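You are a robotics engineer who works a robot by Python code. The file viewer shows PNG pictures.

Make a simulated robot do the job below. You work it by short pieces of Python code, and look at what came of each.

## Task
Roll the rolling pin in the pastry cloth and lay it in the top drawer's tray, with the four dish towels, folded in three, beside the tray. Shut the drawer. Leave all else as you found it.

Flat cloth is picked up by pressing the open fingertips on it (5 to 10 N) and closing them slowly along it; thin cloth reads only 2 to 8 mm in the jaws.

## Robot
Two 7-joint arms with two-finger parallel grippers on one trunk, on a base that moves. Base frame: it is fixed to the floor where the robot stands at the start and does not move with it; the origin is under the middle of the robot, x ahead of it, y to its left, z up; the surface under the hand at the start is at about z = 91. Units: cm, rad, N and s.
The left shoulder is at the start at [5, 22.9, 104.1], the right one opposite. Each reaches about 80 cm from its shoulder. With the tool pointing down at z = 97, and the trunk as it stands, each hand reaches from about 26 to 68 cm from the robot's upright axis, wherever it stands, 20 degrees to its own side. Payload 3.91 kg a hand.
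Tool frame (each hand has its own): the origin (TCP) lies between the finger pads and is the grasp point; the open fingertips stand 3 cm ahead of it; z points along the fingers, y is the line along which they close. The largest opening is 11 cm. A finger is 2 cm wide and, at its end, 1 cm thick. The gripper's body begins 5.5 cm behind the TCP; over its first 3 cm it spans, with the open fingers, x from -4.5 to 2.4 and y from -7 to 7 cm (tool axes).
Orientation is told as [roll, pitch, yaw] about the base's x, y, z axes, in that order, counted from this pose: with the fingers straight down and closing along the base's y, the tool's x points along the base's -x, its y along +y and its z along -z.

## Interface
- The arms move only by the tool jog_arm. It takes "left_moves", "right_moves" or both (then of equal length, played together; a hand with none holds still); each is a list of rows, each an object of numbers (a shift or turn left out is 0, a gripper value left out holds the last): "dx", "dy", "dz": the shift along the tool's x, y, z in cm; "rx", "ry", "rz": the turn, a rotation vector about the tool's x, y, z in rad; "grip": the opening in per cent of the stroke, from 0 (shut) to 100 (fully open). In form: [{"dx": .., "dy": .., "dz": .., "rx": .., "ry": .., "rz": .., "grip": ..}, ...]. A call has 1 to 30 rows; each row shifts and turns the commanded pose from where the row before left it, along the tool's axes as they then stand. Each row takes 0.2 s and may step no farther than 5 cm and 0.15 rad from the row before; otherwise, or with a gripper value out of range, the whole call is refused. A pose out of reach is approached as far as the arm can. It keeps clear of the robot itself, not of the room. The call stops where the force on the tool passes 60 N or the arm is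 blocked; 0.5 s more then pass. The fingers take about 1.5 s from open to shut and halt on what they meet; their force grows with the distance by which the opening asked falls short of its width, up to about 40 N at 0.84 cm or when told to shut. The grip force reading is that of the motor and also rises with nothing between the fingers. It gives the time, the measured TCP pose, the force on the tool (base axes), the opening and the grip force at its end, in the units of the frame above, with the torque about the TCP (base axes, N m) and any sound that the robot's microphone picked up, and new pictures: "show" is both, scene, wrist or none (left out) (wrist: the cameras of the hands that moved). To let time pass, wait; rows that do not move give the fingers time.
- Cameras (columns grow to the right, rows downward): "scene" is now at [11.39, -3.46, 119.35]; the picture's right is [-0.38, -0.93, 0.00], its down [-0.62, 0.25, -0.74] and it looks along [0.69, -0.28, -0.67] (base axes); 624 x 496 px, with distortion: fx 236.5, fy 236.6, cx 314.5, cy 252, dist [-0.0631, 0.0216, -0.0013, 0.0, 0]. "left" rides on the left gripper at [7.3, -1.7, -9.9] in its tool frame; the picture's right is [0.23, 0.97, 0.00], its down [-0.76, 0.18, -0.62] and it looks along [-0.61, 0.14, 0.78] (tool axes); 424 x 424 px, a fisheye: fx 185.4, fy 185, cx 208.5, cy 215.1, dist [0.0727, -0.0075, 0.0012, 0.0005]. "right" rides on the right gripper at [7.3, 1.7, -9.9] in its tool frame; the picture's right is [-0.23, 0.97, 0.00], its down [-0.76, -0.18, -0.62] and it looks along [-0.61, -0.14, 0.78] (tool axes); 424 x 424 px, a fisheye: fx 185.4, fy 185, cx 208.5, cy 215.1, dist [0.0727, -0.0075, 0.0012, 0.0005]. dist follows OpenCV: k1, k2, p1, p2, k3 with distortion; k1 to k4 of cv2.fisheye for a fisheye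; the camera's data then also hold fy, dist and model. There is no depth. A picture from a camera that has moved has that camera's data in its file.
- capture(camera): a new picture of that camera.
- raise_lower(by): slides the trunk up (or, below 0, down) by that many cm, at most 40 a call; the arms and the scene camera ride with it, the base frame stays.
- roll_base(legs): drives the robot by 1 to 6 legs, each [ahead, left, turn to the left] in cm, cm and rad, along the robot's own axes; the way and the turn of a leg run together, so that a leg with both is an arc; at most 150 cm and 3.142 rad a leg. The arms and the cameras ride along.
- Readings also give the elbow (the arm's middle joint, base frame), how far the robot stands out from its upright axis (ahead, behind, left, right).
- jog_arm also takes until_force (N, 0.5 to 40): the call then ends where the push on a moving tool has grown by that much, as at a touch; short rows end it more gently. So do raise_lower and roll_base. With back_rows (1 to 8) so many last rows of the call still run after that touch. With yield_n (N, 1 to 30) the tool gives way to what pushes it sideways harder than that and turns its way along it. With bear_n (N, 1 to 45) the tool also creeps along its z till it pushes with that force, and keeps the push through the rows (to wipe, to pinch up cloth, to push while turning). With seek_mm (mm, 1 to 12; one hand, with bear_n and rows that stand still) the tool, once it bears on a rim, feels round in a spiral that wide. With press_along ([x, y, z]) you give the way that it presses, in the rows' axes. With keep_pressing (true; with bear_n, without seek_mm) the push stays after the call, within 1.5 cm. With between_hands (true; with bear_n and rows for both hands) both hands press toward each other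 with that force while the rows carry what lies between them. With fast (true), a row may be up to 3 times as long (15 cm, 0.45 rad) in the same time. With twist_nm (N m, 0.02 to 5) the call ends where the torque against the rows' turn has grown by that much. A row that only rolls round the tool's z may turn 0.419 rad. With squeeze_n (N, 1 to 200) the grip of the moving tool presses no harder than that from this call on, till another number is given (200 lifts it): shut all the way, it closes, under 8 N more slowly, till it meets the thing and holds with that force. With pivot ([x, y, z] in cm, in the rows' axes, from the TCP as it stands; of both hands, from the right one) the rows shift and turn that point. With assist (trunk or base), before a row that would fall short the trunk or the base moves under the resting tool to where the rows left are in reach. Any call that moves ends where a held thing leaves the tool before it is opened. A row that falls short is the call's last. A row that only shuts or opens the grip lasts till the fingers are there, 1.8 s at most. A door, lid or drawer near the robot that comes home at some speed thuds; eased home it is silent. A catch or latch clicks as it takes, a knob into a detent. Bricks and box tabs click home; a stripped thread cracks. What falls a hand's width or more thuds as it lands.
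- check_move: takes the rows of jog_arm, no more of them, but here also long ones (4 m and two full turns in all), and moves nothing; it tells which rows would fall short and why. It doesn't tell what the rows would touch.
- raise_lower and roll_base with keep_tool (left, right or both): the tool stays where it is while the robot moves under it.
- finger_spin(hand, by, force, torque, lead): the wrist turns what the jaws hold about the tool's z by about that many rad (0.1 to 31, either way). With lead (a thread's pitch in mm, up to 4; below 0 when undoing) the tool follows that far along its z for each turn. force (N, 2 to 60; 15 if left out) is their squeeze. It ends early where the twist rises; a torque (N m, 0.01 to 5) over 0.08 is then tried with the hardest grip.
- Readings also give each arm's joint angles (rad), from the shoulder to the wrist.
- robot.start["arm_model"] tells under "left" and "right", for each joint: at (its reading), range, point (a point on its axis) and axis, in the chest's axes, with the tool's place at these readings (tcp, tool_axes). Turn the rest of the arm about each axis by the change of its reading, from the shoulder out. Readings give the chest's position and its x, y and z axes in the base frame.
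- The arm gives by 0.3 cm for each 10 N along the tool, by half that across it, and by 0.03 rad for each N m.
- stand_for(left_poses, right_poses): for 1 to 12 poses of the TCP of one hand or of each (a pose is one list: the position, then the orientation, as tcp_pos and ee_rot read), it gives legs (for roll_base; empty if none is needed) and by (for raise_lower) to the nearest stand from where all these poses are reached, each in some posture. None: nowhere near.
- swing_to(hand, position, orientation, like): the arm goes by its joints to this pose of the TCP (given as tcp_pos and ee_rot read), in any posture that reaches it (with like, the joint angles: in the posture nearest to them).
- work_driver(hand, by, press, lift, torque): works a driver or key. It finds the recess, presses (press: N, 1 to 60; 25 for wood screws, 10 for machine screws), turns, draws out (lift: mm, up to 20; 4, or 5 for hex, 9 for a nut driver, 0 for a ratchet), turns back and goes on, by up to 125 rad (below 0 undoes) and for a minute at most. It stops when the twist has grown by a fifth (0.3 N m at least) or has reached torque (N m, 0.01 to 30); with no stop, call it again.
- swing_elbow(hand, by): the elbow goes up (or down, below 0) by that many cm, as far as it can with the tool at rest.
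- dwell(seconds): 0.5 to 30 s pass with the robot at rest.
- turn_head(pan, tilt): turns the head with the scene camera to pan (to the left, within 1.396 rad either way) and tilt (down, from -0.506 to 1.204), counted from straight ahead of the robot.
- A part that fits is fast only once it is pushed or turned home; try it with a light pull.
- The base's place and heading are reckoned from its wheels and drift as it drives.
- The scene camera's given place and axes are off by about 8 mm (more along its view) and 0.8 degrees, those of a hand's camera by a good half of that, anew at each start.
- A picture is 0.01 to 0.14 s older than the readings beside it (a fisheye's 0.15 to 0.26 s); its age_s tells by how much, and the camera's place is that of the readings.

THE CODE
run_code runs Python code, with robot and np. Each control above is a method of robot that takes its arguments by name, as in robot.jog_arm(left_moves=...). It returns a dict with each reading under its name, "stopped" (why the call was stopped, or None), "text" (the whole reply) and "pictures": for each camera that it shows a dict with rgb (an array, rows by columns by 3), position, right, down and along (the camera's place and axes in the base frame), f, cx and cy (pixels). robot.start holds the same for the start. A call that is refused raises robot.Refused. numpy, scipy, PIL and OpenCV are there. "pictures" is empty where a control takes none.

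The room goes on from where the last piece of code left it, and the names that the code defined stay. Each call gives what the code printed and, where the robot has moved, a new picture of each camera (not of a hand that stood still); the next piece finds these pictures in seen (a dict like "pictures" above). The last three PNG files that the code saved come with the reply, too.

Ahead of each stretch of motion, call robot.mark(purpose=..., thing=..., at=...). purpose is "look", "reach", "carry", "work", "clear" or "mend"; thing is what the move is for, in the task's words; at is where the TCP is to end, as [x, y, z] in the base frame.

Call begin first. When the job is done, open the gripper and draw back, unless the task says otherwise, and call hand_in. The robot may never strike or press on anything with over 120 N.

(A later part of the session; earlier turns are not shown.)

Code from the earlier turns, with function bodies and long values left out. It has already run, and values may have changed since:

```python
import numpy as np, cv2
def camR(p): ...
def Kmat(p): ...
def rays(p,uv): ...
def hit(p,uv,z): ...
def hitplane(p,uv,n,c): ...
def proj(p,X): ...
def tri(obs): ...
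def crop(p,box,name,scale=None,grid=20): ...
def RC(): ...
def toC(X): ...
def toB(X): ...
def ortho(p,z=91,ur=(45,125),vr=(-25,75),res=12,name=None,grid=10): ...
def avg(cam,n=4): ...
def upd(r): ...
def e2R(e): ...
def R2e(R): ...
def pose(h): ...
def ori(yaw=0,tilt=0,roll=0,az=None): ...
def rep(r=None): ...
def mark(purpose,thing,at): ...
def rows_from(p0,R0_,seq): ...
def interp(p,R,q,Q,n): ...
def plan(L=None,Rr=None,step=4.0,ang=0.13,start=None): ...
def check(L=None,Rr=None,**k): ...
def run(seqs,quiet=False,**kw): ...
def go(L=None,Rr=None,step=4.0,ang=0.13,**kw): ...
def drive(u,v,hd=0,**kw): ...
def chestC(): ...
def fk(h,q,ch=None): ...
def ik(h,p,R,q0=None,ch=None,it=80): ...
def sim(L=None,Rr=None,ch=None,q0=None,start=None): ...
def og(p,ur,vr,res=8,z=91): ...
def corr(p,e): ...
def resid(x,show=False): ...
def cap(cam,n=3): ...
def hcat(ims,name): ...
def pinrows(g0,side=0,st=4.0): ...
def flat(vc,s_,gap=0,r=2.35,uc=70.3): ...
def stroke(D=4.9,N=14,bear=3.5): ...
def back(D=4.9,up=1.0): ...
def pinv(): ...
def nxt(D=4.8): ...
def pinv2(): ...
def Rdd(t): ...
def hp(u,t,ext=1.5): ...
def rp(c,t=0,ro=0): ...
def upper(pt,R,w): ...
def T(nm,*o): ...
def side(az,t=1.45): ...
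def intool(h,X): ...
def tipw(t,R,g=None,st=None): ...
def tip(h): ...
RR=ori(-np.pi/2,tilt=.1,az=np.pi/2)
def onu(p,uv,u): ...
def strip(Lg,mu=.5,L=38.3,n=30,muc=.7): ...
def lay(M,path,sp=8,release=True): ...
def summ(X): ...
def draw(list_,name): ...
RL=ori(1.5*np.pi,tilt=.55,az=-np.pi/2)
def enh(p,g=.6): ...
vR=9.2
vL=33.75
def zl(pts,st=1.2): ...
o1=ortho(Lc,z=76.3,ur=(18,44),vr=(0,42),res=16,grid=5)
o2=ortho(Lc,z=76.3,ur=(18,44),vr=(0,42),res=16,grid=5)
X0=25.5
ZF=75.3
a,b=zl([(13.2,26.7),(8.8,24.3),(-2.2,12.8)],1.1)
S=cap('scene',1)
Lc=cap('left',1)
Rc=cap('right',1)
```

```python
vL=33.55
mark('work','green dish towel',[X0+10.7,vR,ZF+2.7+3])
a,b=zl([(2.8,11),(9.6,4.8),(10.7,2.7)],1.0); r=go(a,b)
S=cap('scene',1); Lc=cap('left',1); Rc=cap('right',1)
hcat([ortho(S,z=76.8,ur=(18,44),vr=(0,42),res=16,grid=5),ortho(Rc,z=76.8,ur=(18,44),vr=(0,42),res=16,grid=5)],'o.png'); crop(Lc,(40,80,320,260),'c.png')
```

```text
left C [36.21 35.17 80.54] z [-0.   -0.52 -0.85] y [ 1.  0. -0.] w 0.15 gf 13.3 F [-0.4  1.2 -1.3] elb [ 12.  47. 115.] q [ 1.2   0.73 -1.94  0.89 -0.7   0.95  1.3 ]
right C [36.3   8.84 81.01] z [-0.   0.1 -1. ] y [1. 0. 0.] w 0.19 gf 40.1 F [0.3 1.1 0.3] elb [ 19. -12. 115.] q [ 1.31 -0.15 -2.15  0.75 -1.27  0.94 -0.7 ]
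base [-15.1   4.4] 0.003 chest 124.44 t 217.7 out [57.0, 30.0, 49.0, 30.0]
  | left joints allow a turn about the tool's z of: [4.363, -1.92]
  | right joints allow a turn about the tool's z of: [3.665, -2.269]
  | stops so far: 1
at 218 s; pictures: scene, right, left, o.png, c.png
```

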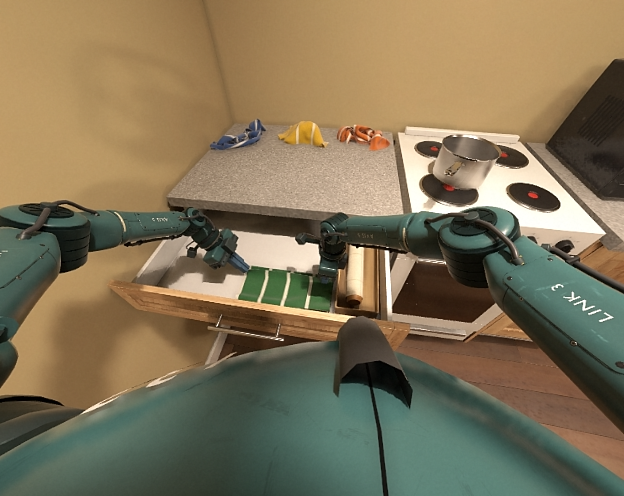

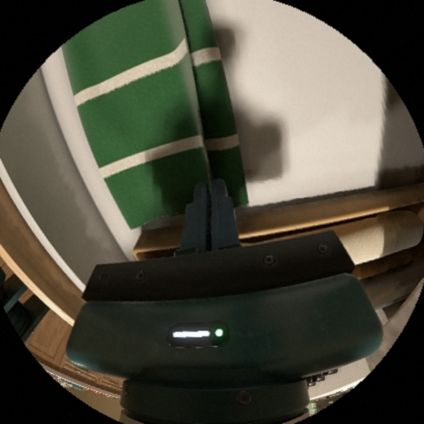

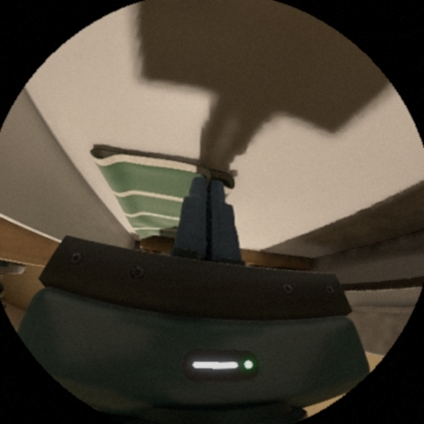

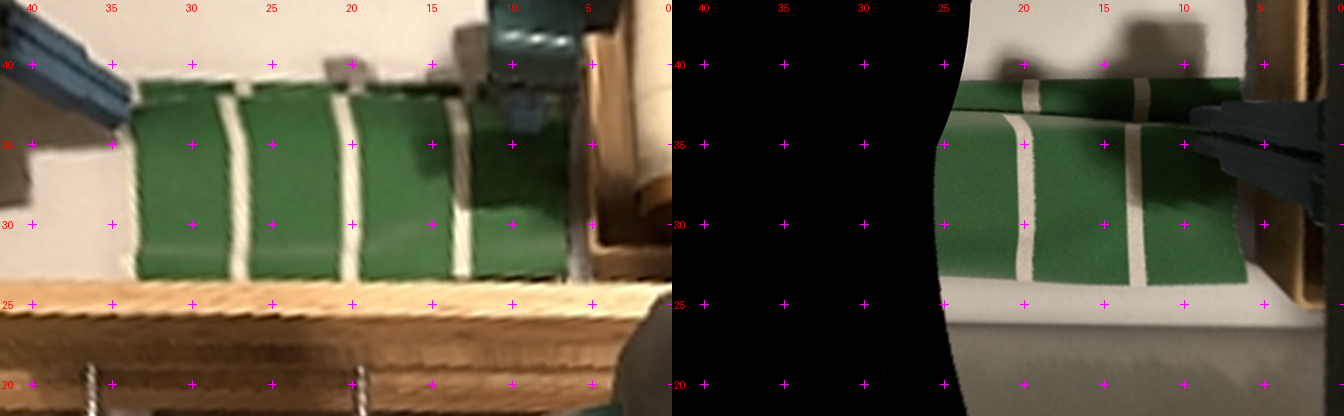

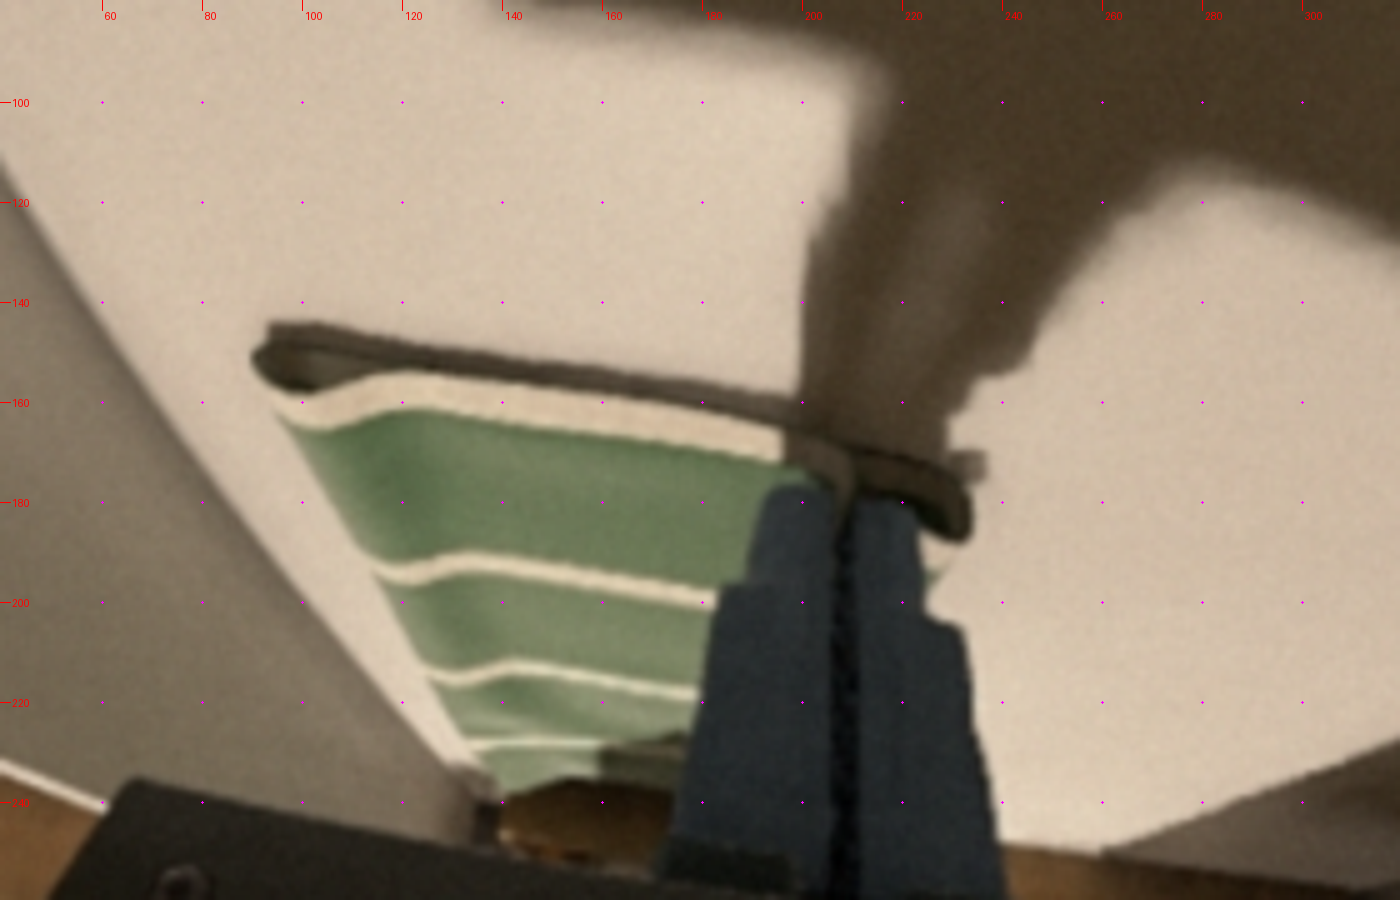

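```python
mark('clear','green dish towel',[38,9,95])
def rel():
    tl,tr=tip('left'),tip('right'); Rl_,Rr2=pose('left')[1],pose('right')[1]
    offs=[([1.3,0,0],26,.45),([3.6,0,.5],None,.6),([3.8,0,4],None,2),([2,0,14],None,4)]
    return go([tipw(tl+o,Rl_,g,s_) for o,g,s_ in offs],[tipw(tr+o,Rr2,g,s_) for o,g,s_ in offs])
r=rel()
S=cap('scene',2); Lc=cap('left',2); Rc=cap('right',2)
hcat([ortho(S,z=76.8,ur=(18,44),vr=(0,42),res=16,grid=5),ortho(Rc,z=76.8,ur=(18,44),vr=(0,42),res=16,grid=5)],'o.png'); crop(Lc,(80,20,320,220),'c.png')
```

```text
left C [38.23 35.1  94.55] z [-0.   -0.52 -0.85] y [ 1. -0. -0.] w 2.85 gf 0.0 F [-0.1  2.4 -1.2] elb [ 11.  50. 123.] q [ 1.55  0.87 -2.03  1.17 -0.78  1.07  1.54]
right C [38.17  8.88 94.98] z [ 0.   0.1 -1. ] y [1. 0. 0.] w 2.89 gf 0.0 F [ 0.3 -0.1  0.2] elb [ 21. -15. 124.] q [ 1.6  -0.04 -2.04  1.01 -1.22  1.11 -0.61]
base [-15.1   4.4] 0.003 chest 124.45 t 221.1 out [59.0, 30.0, 52.0, 30.0]
  | left joints allow a turn about the tool's z of: [4.712, -1.571]
  | right joints allow a turn about the tool's z of: [3.84, -2.269]
  | stops so far: 1
at 221 s; pictures: scene, right, left, o.png, c.png
```

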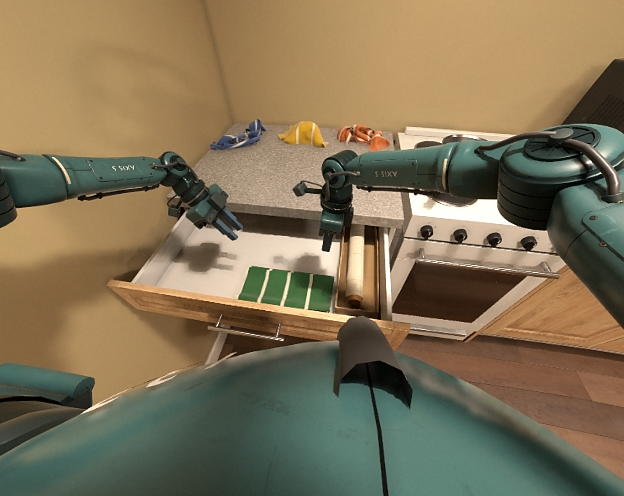

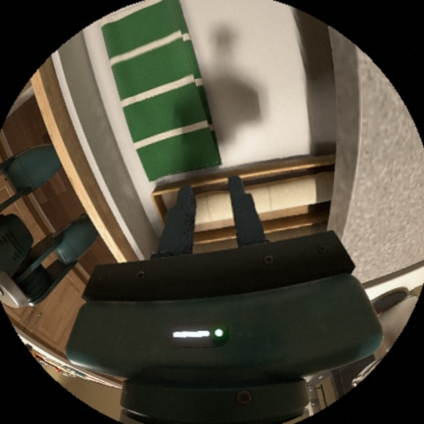

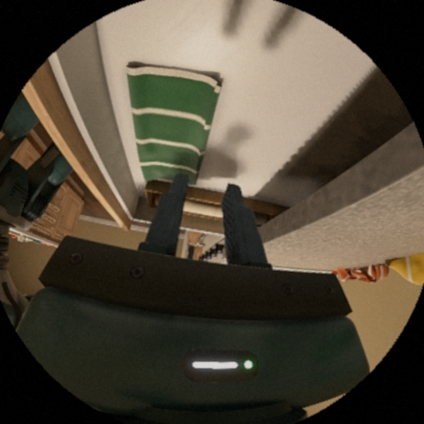

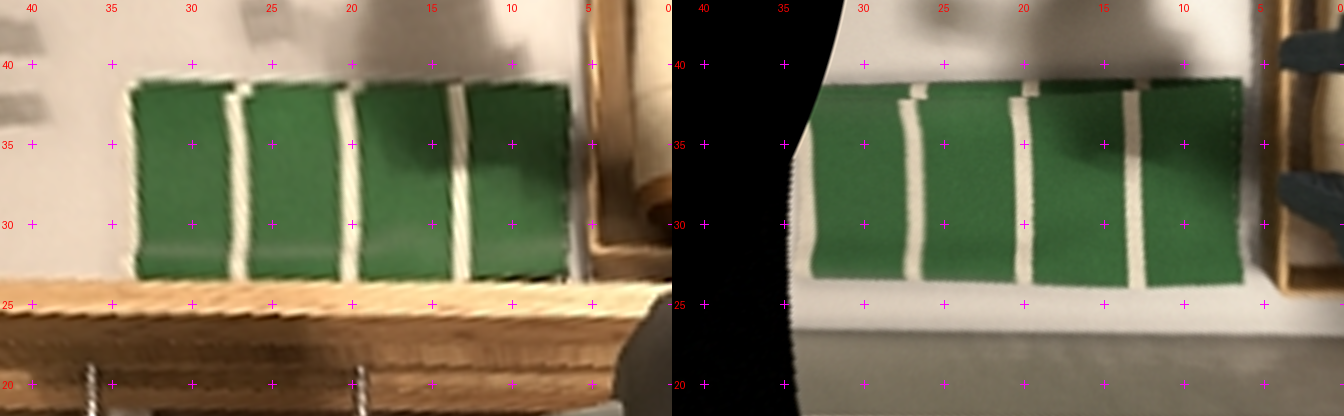

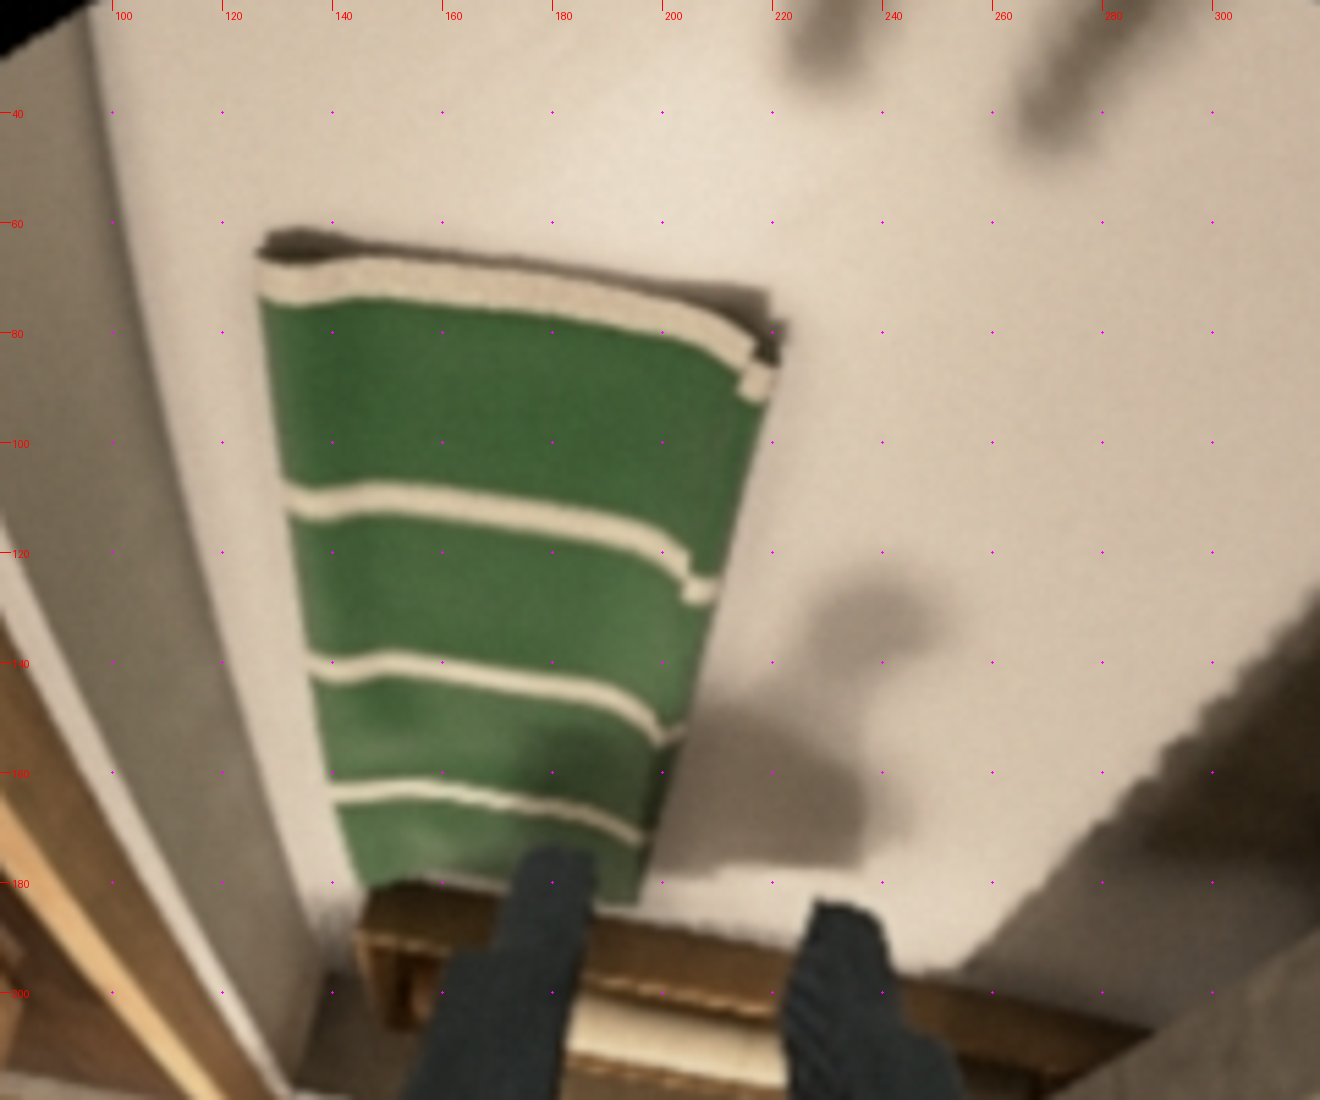

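```python
Rp=ori(1.5*np.pi,tilt=.08,az=0)
W=[tipw([26,29,91.5],ori(1.5*np.pi,tilt=.2,az=-np.pi/2),0),tipw([17.8,26.5,89],Rp),tipw([17.8,26.5,83.2],Rp,None,2)]
W2=[tipw([19.3,26.5,83.2],Rp,None,.5),tipw([39.5,26.5,83.2],Rp,None,1.6),tipw([41,26.5,83.2],Rp,None,.6)]
sim(L=W+W2); r=check(L=W+W2)
if 'every row' in r['text']:
    mark('reach','top drawer',W[-1][0])
    r=go(L=W,Rr=[([36,0,103],ori(-2.0,tilt=.15,az=0),None),([36,-5,108],ori(-2.3,tilt=.3,az=0),None)],quiet=True)
    mark('work','top drawer',W2[-1][0])
    r=go(L=W2)
```

```text
l [26. 30. 94.] err 0.0 0.00 q [ 1.9   0.95 -2.39  1.92 -1.4   0.85  2.36] elb [  9.  52. 129.] wr [ 26.  33. 113.] maxv 52
l [18. 26. 92.] err 0.0 0.00 q [ 1.62  0.99 -2.17  2.27 -2.02  1.12  2.96] elb [  8.  52. 124.] wr [ 16.  27. 111.] maxv 52
l [18. 26. 86.] err 0.0 0.00 q [ 1.36  0.96 -2.07  2.16 -2.18  1.09  2.96] elb [  9.  52. 120.] wr [ 16.  27. 105.] maxv 52
l [19. 26. 86.] err 0.0 0.00 q [ 1.37  0.94 -2.06  2.11 -2.13  1.08  2.92] elb [  9.  51. 120.] wr [ 18.  27. 105.] maxv 51
l [39. 26. 86.] err 0.0 0.00 q [ 1.39  0.57 -1.93  1.27 -1.65  1.03  2.33] elb [ 17.  43. 119.] wr [ 38.  27. 105.] maxv 49
l [41. 26. 86.] err 0.0 0.00 q [ 1.38  0.54 -1.92  1.18 -1.62  1.04  2.27] elb [ 17.  42. 119.] wr [ 39.  27. 105.] maxv 42
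every row is in reach
left C [40.56 26.34 86.17] z [ 0.08  0.   -1.  ] y [ 1.   -0.01  0.08] w 0.0 gf 31.0 F [-5.1  0.2  1. ] elb [ 16.  42. 117.] q [ 1.32  0.55 -1.8   1.19 -1.7   1.1   2.26]
right C [ 35.94  -5.   108.09] z [ 0.3  -0.   -0.95] y [ 0.71 -0.67  0.22] w 2.89 gf 0.0 F [ 0.4 -0.1  0.2] elb [ 16. -29. 138.] q [ 2.09  0.39 -2.19  1.74 -1.44  1.02  0.4 ]
base [-15.1   4.4] 0.003 chest 124.49 t 227.7 out [61.0, 30.0, 44.0, 40.0]
  | left joints allow a turn about the tool's z of: [5.236, -0.698]
  | stops so far: 1
at 228 s; pictures: scene, right, left
```

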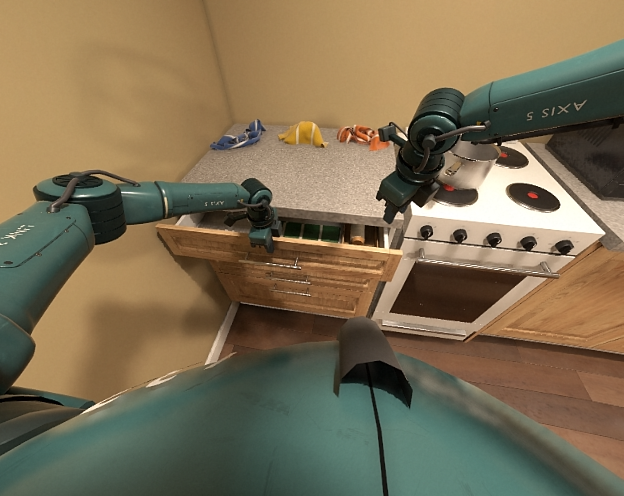

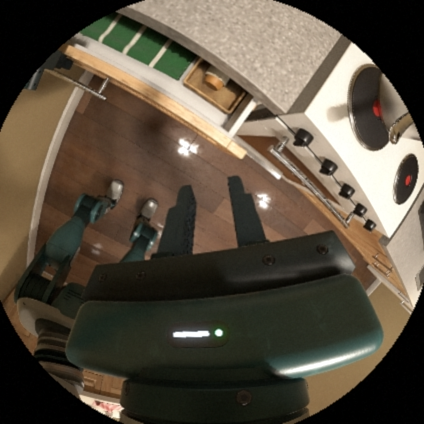

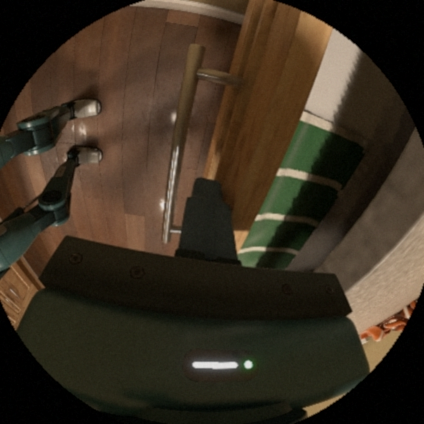

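```python
mark('reach','dish towels',[74,30,108])
Lw=[([39.3,26.4,92],None,None,3),([38,26,101],ori(4.2,tilt=.25,az=0),40),([40,25,108],ori(np.pi,tilt=.6,az=0),None)]
Rw=[None,([39,-6,108],ori(-2.7,tilt=.5,az=0),40),([41,-7,108],ori(-np.pi,tilt=.6,az=0),None)]
sim(Lw,Rw); r=check(Lw,[w for w in Rw if w])
if 'every row' in r['text']:
    r=go(Lw,Rw,quiet=True)
    r=drive(19.3,9,0)
    S=cap('scene',4); Lc=cap('left',4); Rc=cap('right',4)
    ortho(S,z=91.3,ur=(45,125),vr=(-25,75),res=11,name='o.png'); crop(Lc,(0,0,424,280),'l.png'); crop(Rc,(0,0,424,280),'r.png')
```

```text
l [39. 26. 92.] err 0.0 0.00 q [ 1.43  0.64 -1.79  1.37 -1.68  1.2   2.34] elb [ 16.  44. 120.] wr [ 38.  26. 111.] maxv 44
l [ 38.  26. 101.] err 0.0 0.00 q [ 1.61  0.78 -1.79  1.68 -1.77  1.23  2.01] elb [ 13.  48. 125.] wr [ 33.  26. 119.] maxv 48
l [ 40.  25. 108.] err 0.0 0.00 q [ 1.78  0.83 -1.87  1.87 -2.03  1.12  1.19] elb [ 12.  49. 129.] wr [ 29.  25. 124.] maxv 49
r [ 39.  -6. 108.] err 0.0 0.00 q [ 2.12  0.38 -2.27  1.77 -1.68  0.89  0.97] elb [ 16. -29. 139.] wr [ 30.  -6. 125.] maxv -29
r [ 41.  -7. 108.] err 0.0 0.00 q [ 2.09  0.41 -2.28  1.76 -1.84  0.87  1.48] elb [ 16. -29. 138.] wr [ 30.  -7. 124.] maxv -29
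every row is in reach
left C [ 75.09  29.52 108.03] z [ 0.56  0.01 -0.83] y [ 0.01 -1.   -0.  ] w 4.45 gf 0.1 F [0.  2.2 2.5] elb [ 47.  53. 129.] q [ 1.79  0.83 -1.87  1.86 -2.03  1.12  1.19]
right C [ 75.97  -2.48 107.96] z [ 0.56  0.   -0.83] y [ 0. -1.  0.] w 4.41 gf 0.0 F [ 0.2 -0.   0.4] elb [ 51. -26. 136.] q [ 2.02  0.46 -2.18  1.76 -1.89  0.95  1.45]
base [19.8  8.6] 0.007 chest 124.48 t 233.9 out [58.0, 30.0, 51.0, 42.0]
  | stops so far: 1
at 234 s; pictures: scene, right, left, o.png, l.png, r.png
```

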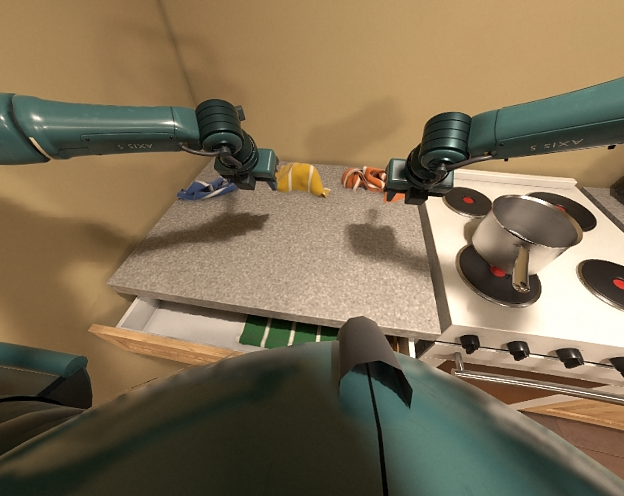

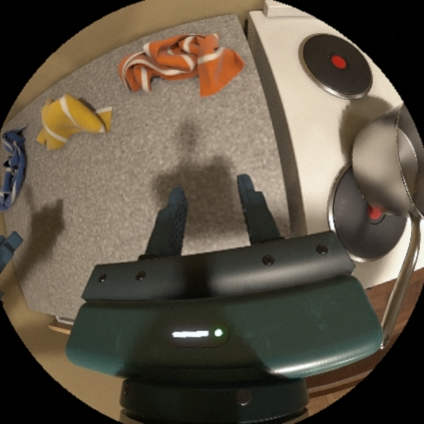

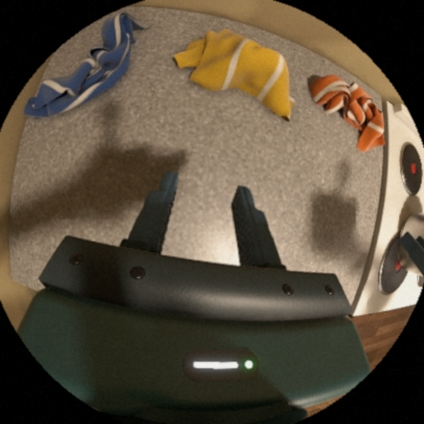

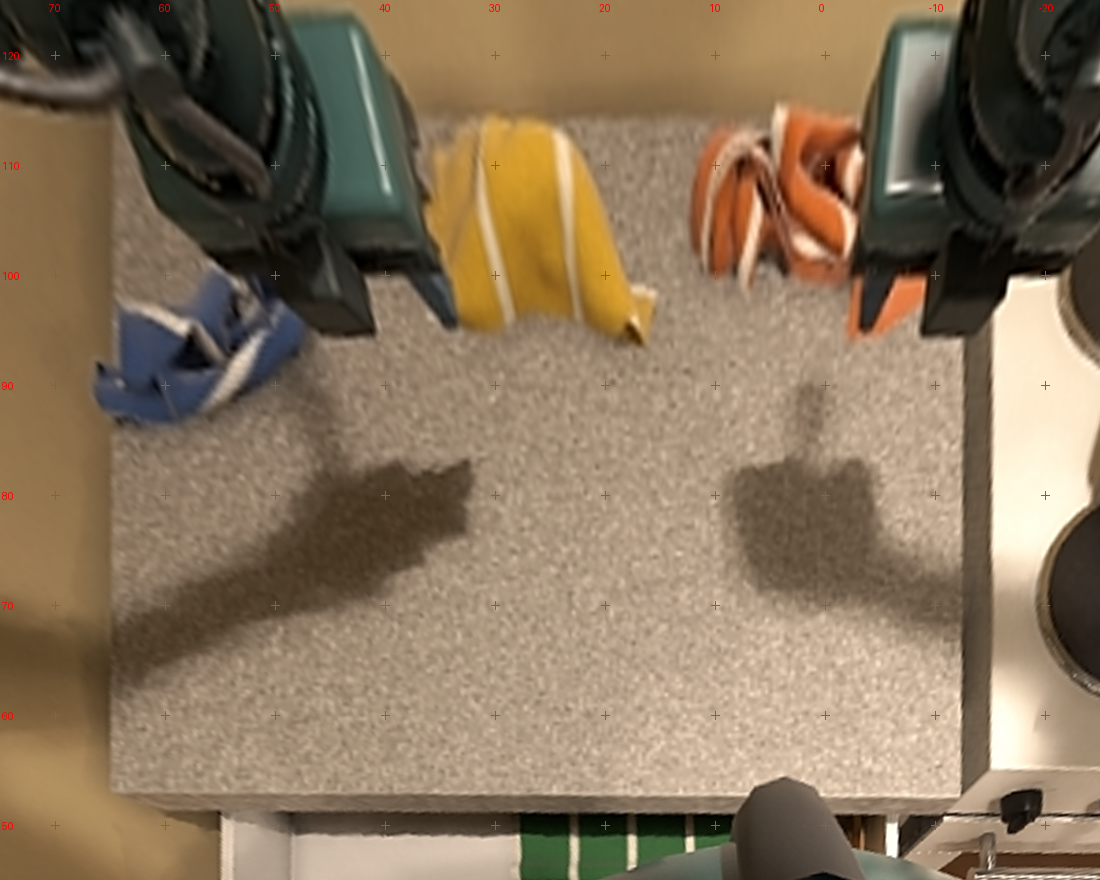

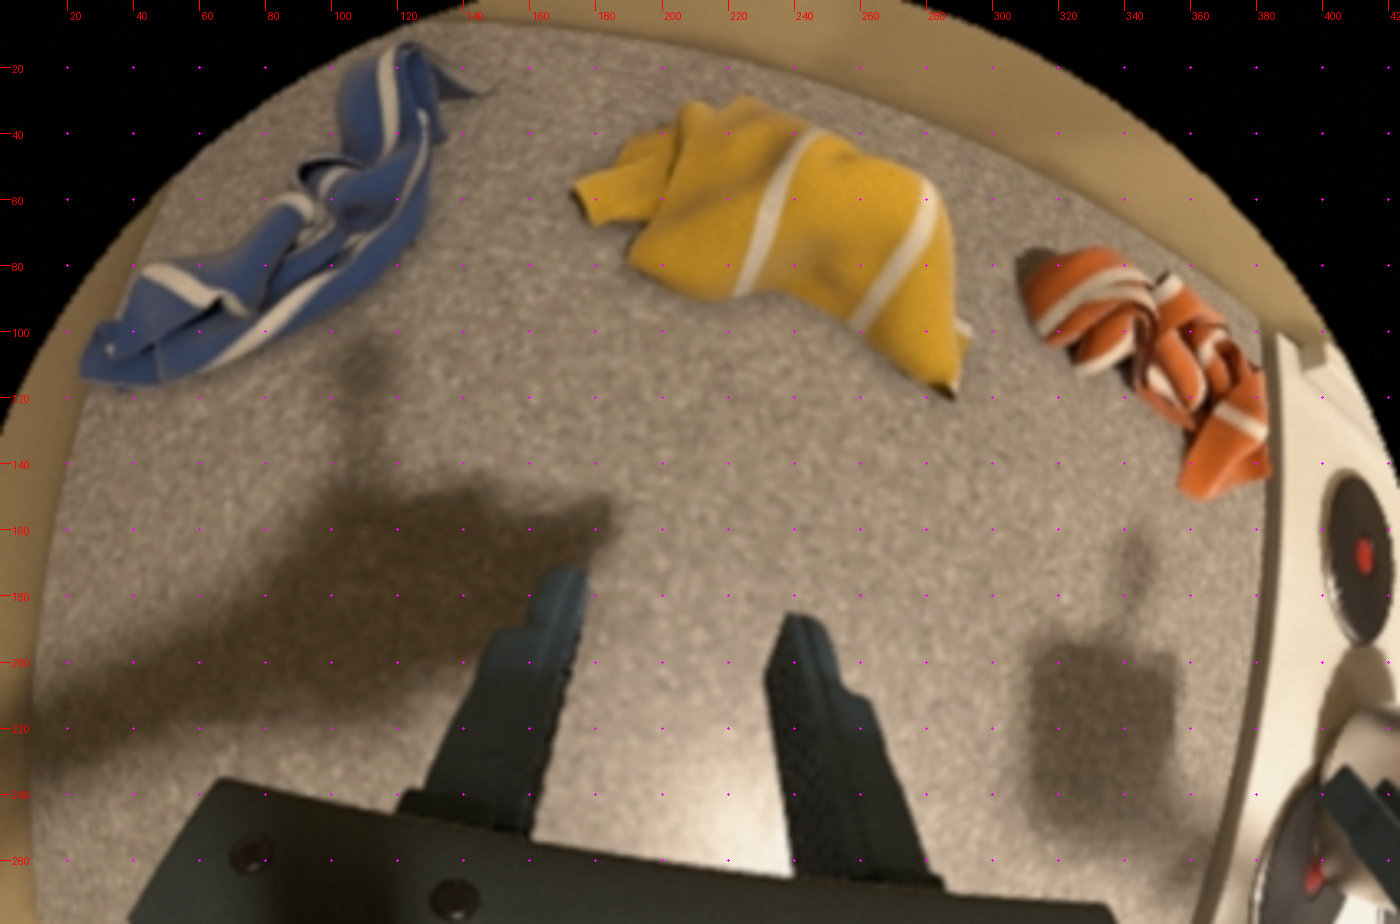

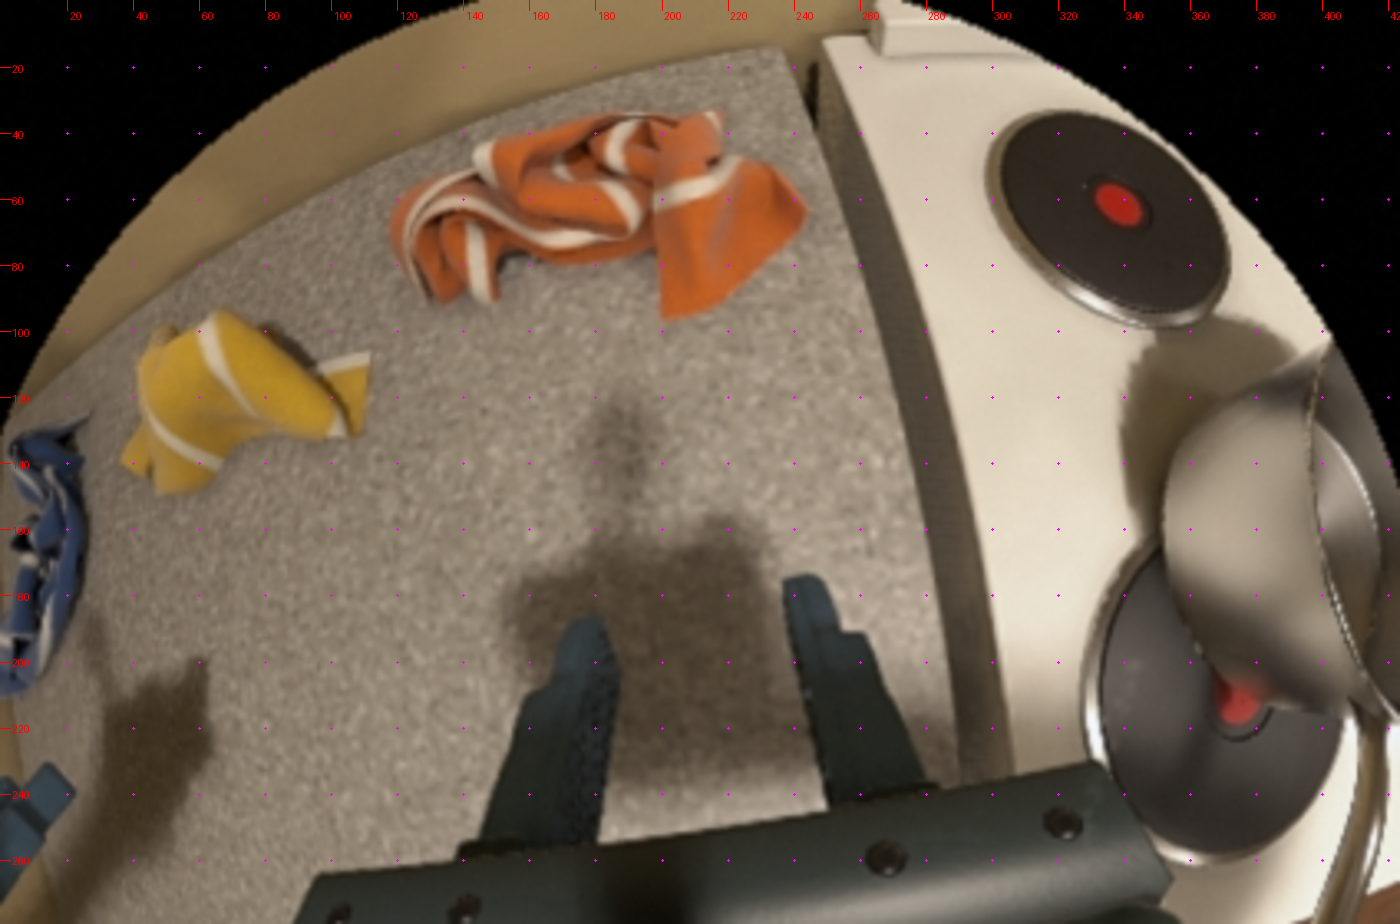

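```python
hcat([ortho(Rc,z=91.4,ur=(88,114),vr=(-14,14),res=26,grid=5),ortho(Rc,z=91.4,ur=(88,114),vr=(12,40),res=26,grid=5)],'o.png')
hcat([ortho(Lc,z=91.4,ur=(82,116),vr=(42,68),res=26,grid=5),ortho(Lc,z=91.4,ur=(82,116),vr=(12,42),res=26,grid=5)],'o2.png')
crop(enh(Lc,.7),(10,0,170,130),'l.png',grid=10)
```

```text
at 234 s; pictures: o.png, o2.png, l.png
```

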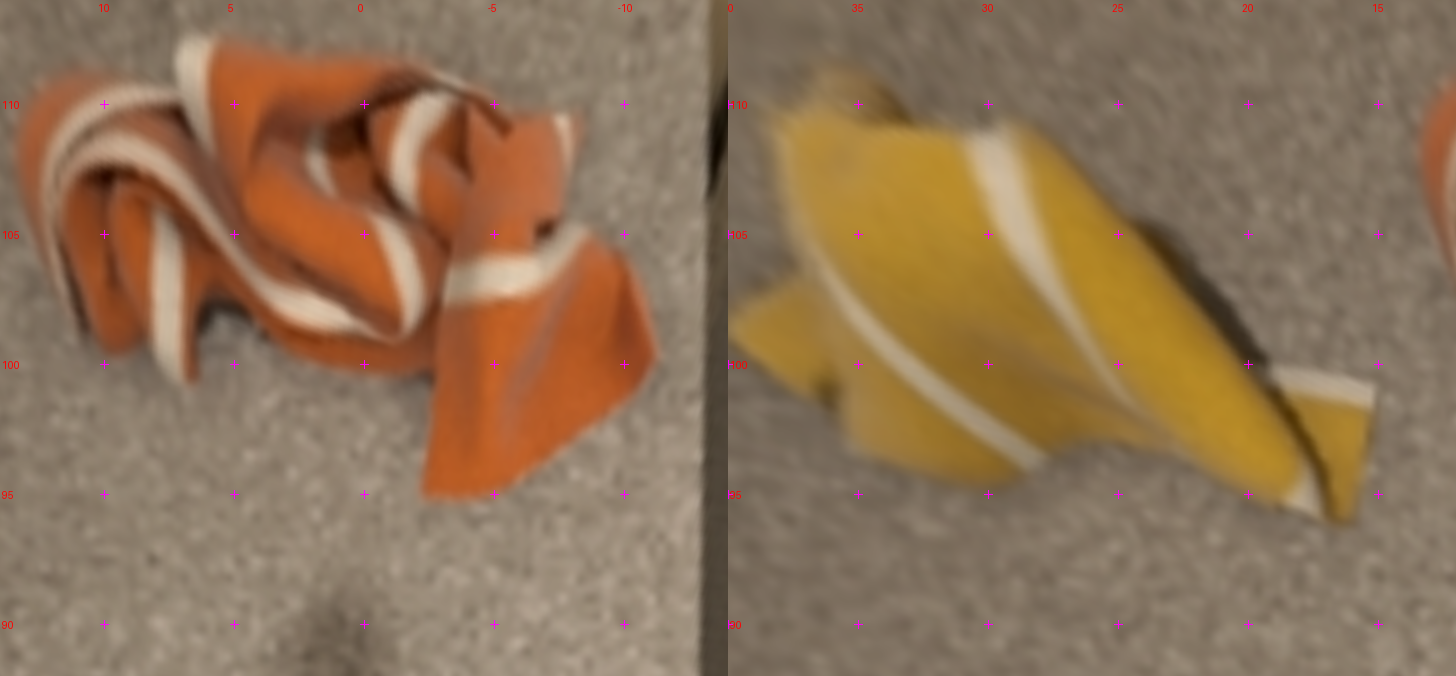

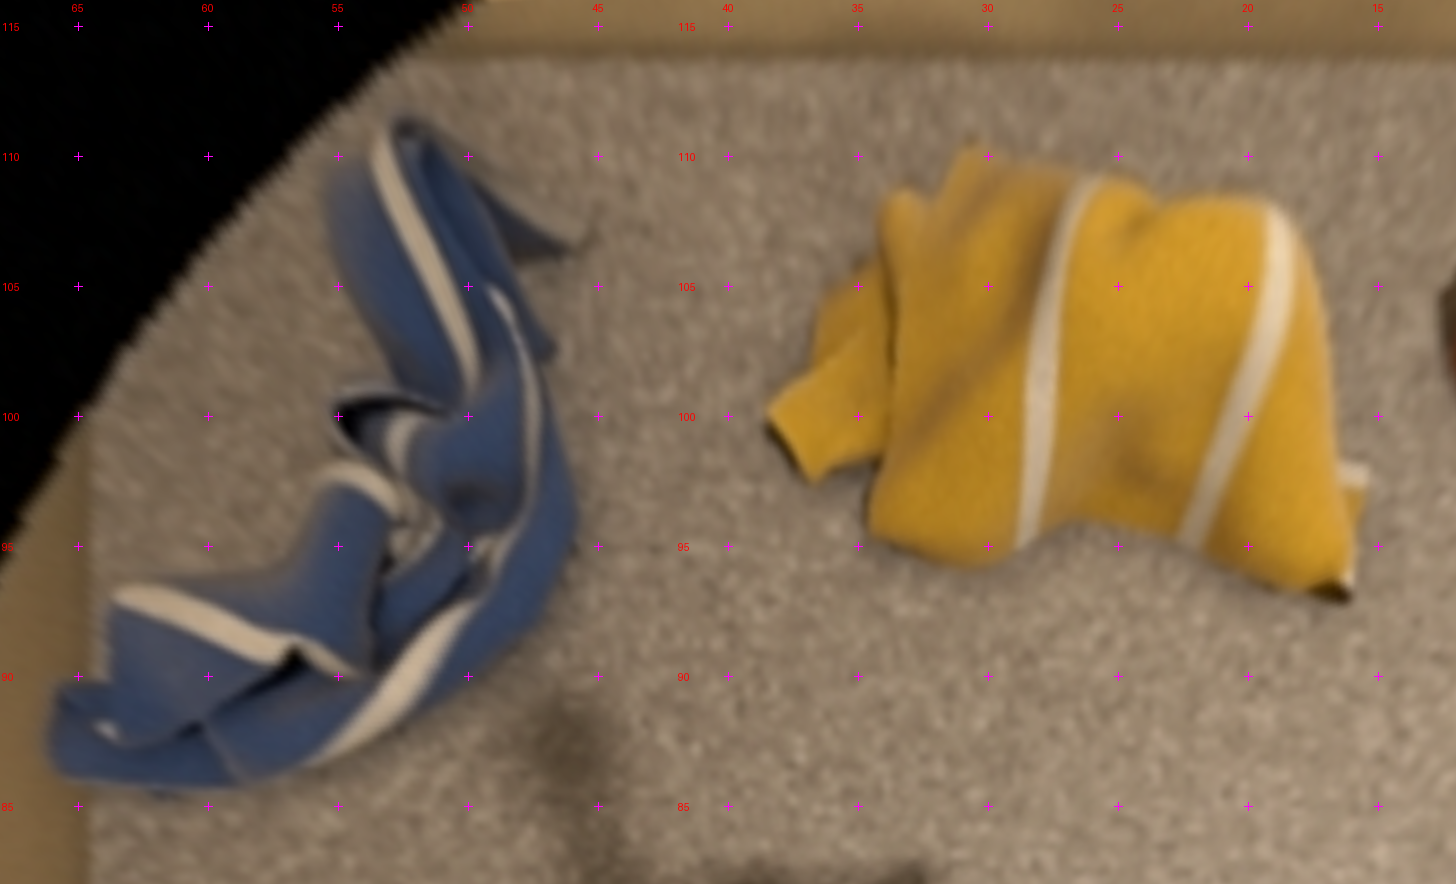

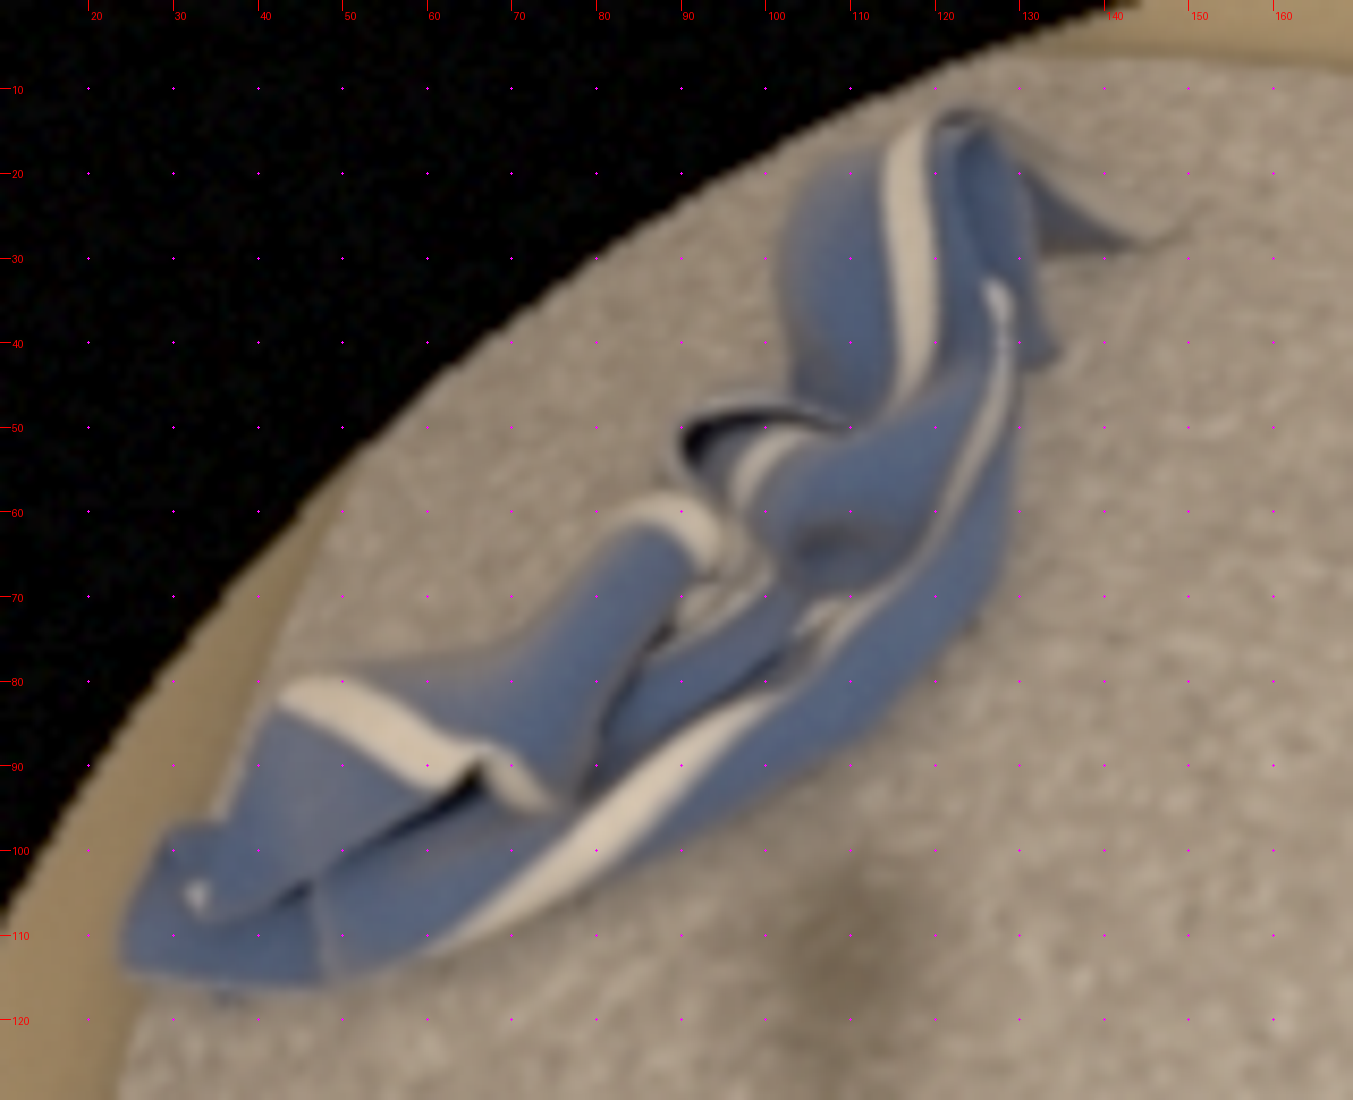

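```python
tipA=np.zeros(3)
T('orange corner',(Rc,(199.8,96.5)),(Lc,(356.5,147)))
T('orange bend',(Rc,(212,94.5)),(Lc,(364,151)))
T('orange stripe end',(Rc,(197.5,61)),(Lc,(367,123)))
T('yellow corner',(Lc,(189.5,78)),(Rc,(47,148.5)))
T('yellow stripe4 end',(Lc,(224,88)),(Rc,(66,141)))
print(toC(hit(S,[(440,334),(107,286)],91.1)).round(1))
def edgew(c,R,g=None,st=None):
    w=(np.array(c,float)-3*R[:,2]+.9*R[:,0],R,g); return w+((st,) if st else ())
def fw(az,t,sg=1): return ori(az+sg*np.pi,tilt=t,az=az)
PLy=[([97.8,32.3],0,.92),([90,34],.15,.78),([75,37],.35,.5),([57,40],.6,.18)]
PRo=[([97.4,-4.4],.1,.92),([90,-1],.25,.78),([75,6],.45,.5),([57,15],.7,.18)]
Lw=[edgew(c+[91.3],fw(a,t)) for c,a,t in PLy]; Rw=[edgew(c+[91.3],fw(a,t,-1)) for c,a,t in PRo]
sim(Lw,Rw); r=check(Lw,Rw)
```

```text
orange corner [94.6 -2.2 91.2] [0.39 0.39] dist to tip 131.4
orange bend [94.3 -4.3 91.7] [0.3 0.3] dist to tip 131.6
orange stripe end [100.4  -3.2  93.5] [0.5 0.5] dist to tip 137.2
yellow corner [96.2 34.6 91.6] [0.48 0.48] dist to tip 137.3
yellow stripe4 end [96.  28.5 90.9] [0.34 0.34] dist to tip 135.3
[[ 52.6 -12.2  91.1]
 [ 52.5  64.2  91.1]]
l [96. 32. 94.] err 0.0 0.00 q [ 1.34  0.3  -1.91  0.64 -2.17  0.37  0.96] elb [ 54.  39. 117.] wr [ 81.  32. 105.] maxv 52
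l [89. 34. 94.] err 0.0 0.00 q [ 1.43  0.54 -1.91  1.16 -2.36  0.72  1.31] elb [ 52.  46. 120.] wr [ 75.  32. 108.] maxv 46
l [74. 37. 94.] err 0.0 0.00 q [ 1.51  0.85 -1.93  1.7  -2.21  1.07  1.47] elb [ 47.  54. 123.] wr [ 66.  34. 111.] maxv 54
l [57. 40. 94.] err 0.0 0.00 q [ 1.54  1.23 -1.95  2.16 -2.01  1.24  1.63] elb [ 37.  60. 123.] wr [ 54.  38. 113.] maxv 60
r [96. -5. 94.] err 0.0 0.00 q [ 1.43  0.11 -2.26  0.62 -2.05  0.31  1.18] elb [ 56. -16. 119.] wr [ 81.  -6. 105.] maxv -16
r [89. -1. 94.] err 0.0 0.00 q [ 1.6   0.24 -2.3   1.09 -2.12  0.4   1.26] elb [ 56. -20. 124.] wr [ 76.  -5. 108.] maxv -20
r [74.  6. 94.] err 0.0 0.00 q [ 1.78  0.22 -2.31  1.56 -1.91  0.59  1.18] elb [ 55. -19. 129.] wr [ 66.   2. 111.] maxv -19
r [57. 15. 94.] err 0.0 0.00 q [ 1.82 -0.04 -2.19  1.77 -1.61  0.83  1.1 ] elb [ 55. -11. 131.] wr [ 55.  13. 113.] maxv -11
every row is in reach
at 234 s; pictures: scene
```

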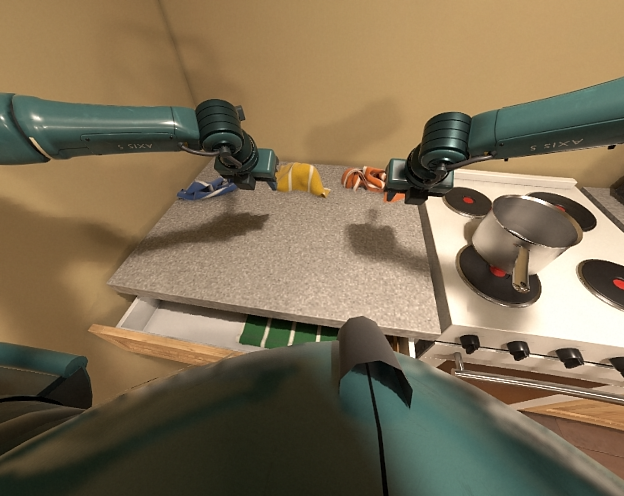

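```python
PLy=[([98.0,32.1],0,.92),([90,32.3],.15,.78),([75,32],.35,.5),([57,31.5],.6,.2)]
PRo=[([97.2,-4.2],.1,.92),([90,-2],.25,.78),([75,3],.45,.5),([57,9],.7,.2)]
mark('reach','yellow and orange dish towels',edgew(PLy[0][0]+[91.5],fw(0,.92))[0])
Lw=[edgew([94,32.1,100],fw(0,.92),0),edgew([97.6,32.1,95.5],fw(0,.92),None,2.5),edgew([98,32.1,92.0],fw(0,.92),None,1.2)]
Rw=[edgew([93.5,-4.2,100],fw(.1,.92,-1),0),edgew([96.8,-4.2,95.5],fw(.1,.92,-1),None,2.5),edgew([97.2,-4.2,92.0],fw(.1,.92,-1),None,1.2)]
r=go(Lw,Rw)
Lc=cap('left',2); Rc=cap('right',2)
hcat([crop(Lc,(110,80,310,250),None,scale=3.6),crop(Rc,(110,80,310,250),None,scale=3.6)],'c.png')
```

```text
left C [96.08 32.08 94.58] z [ 0.8 -0.  -0.6] y [ 0. -1.  0.] w 0.0 gf 30.7 F [1.1 2.7 3.9] elb [ 54.  40. 117.] q [ 1.34  0.32 -1.86  0.66 -2.2   0.39  0.95]
right C [95.32 -4.36 94.58] z [ 0.79  0.08 -0.6 ] y [ 0.1  -0.99  0.  ] w 0.0 gf 28.2 F [ 0.1 -0.1  0.5] elb [ 55. -17. 119.] q [ 1.42  0.15 -2.1   0.68 -2.17  0.38  1.16]
base [19.8  8.6] 0.007 chest 124.49 t 236.5 out [79.0, 30.0, 37.0, 33.0]
  | left joints allow a turn about the tool's z of: [4.189, -2.793]
  | right joints allow a turn about the tool's z of: [2.618, -4.363]
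  | stops so far: 1
at 237 s; pictures: scene, right, left, c.png
```

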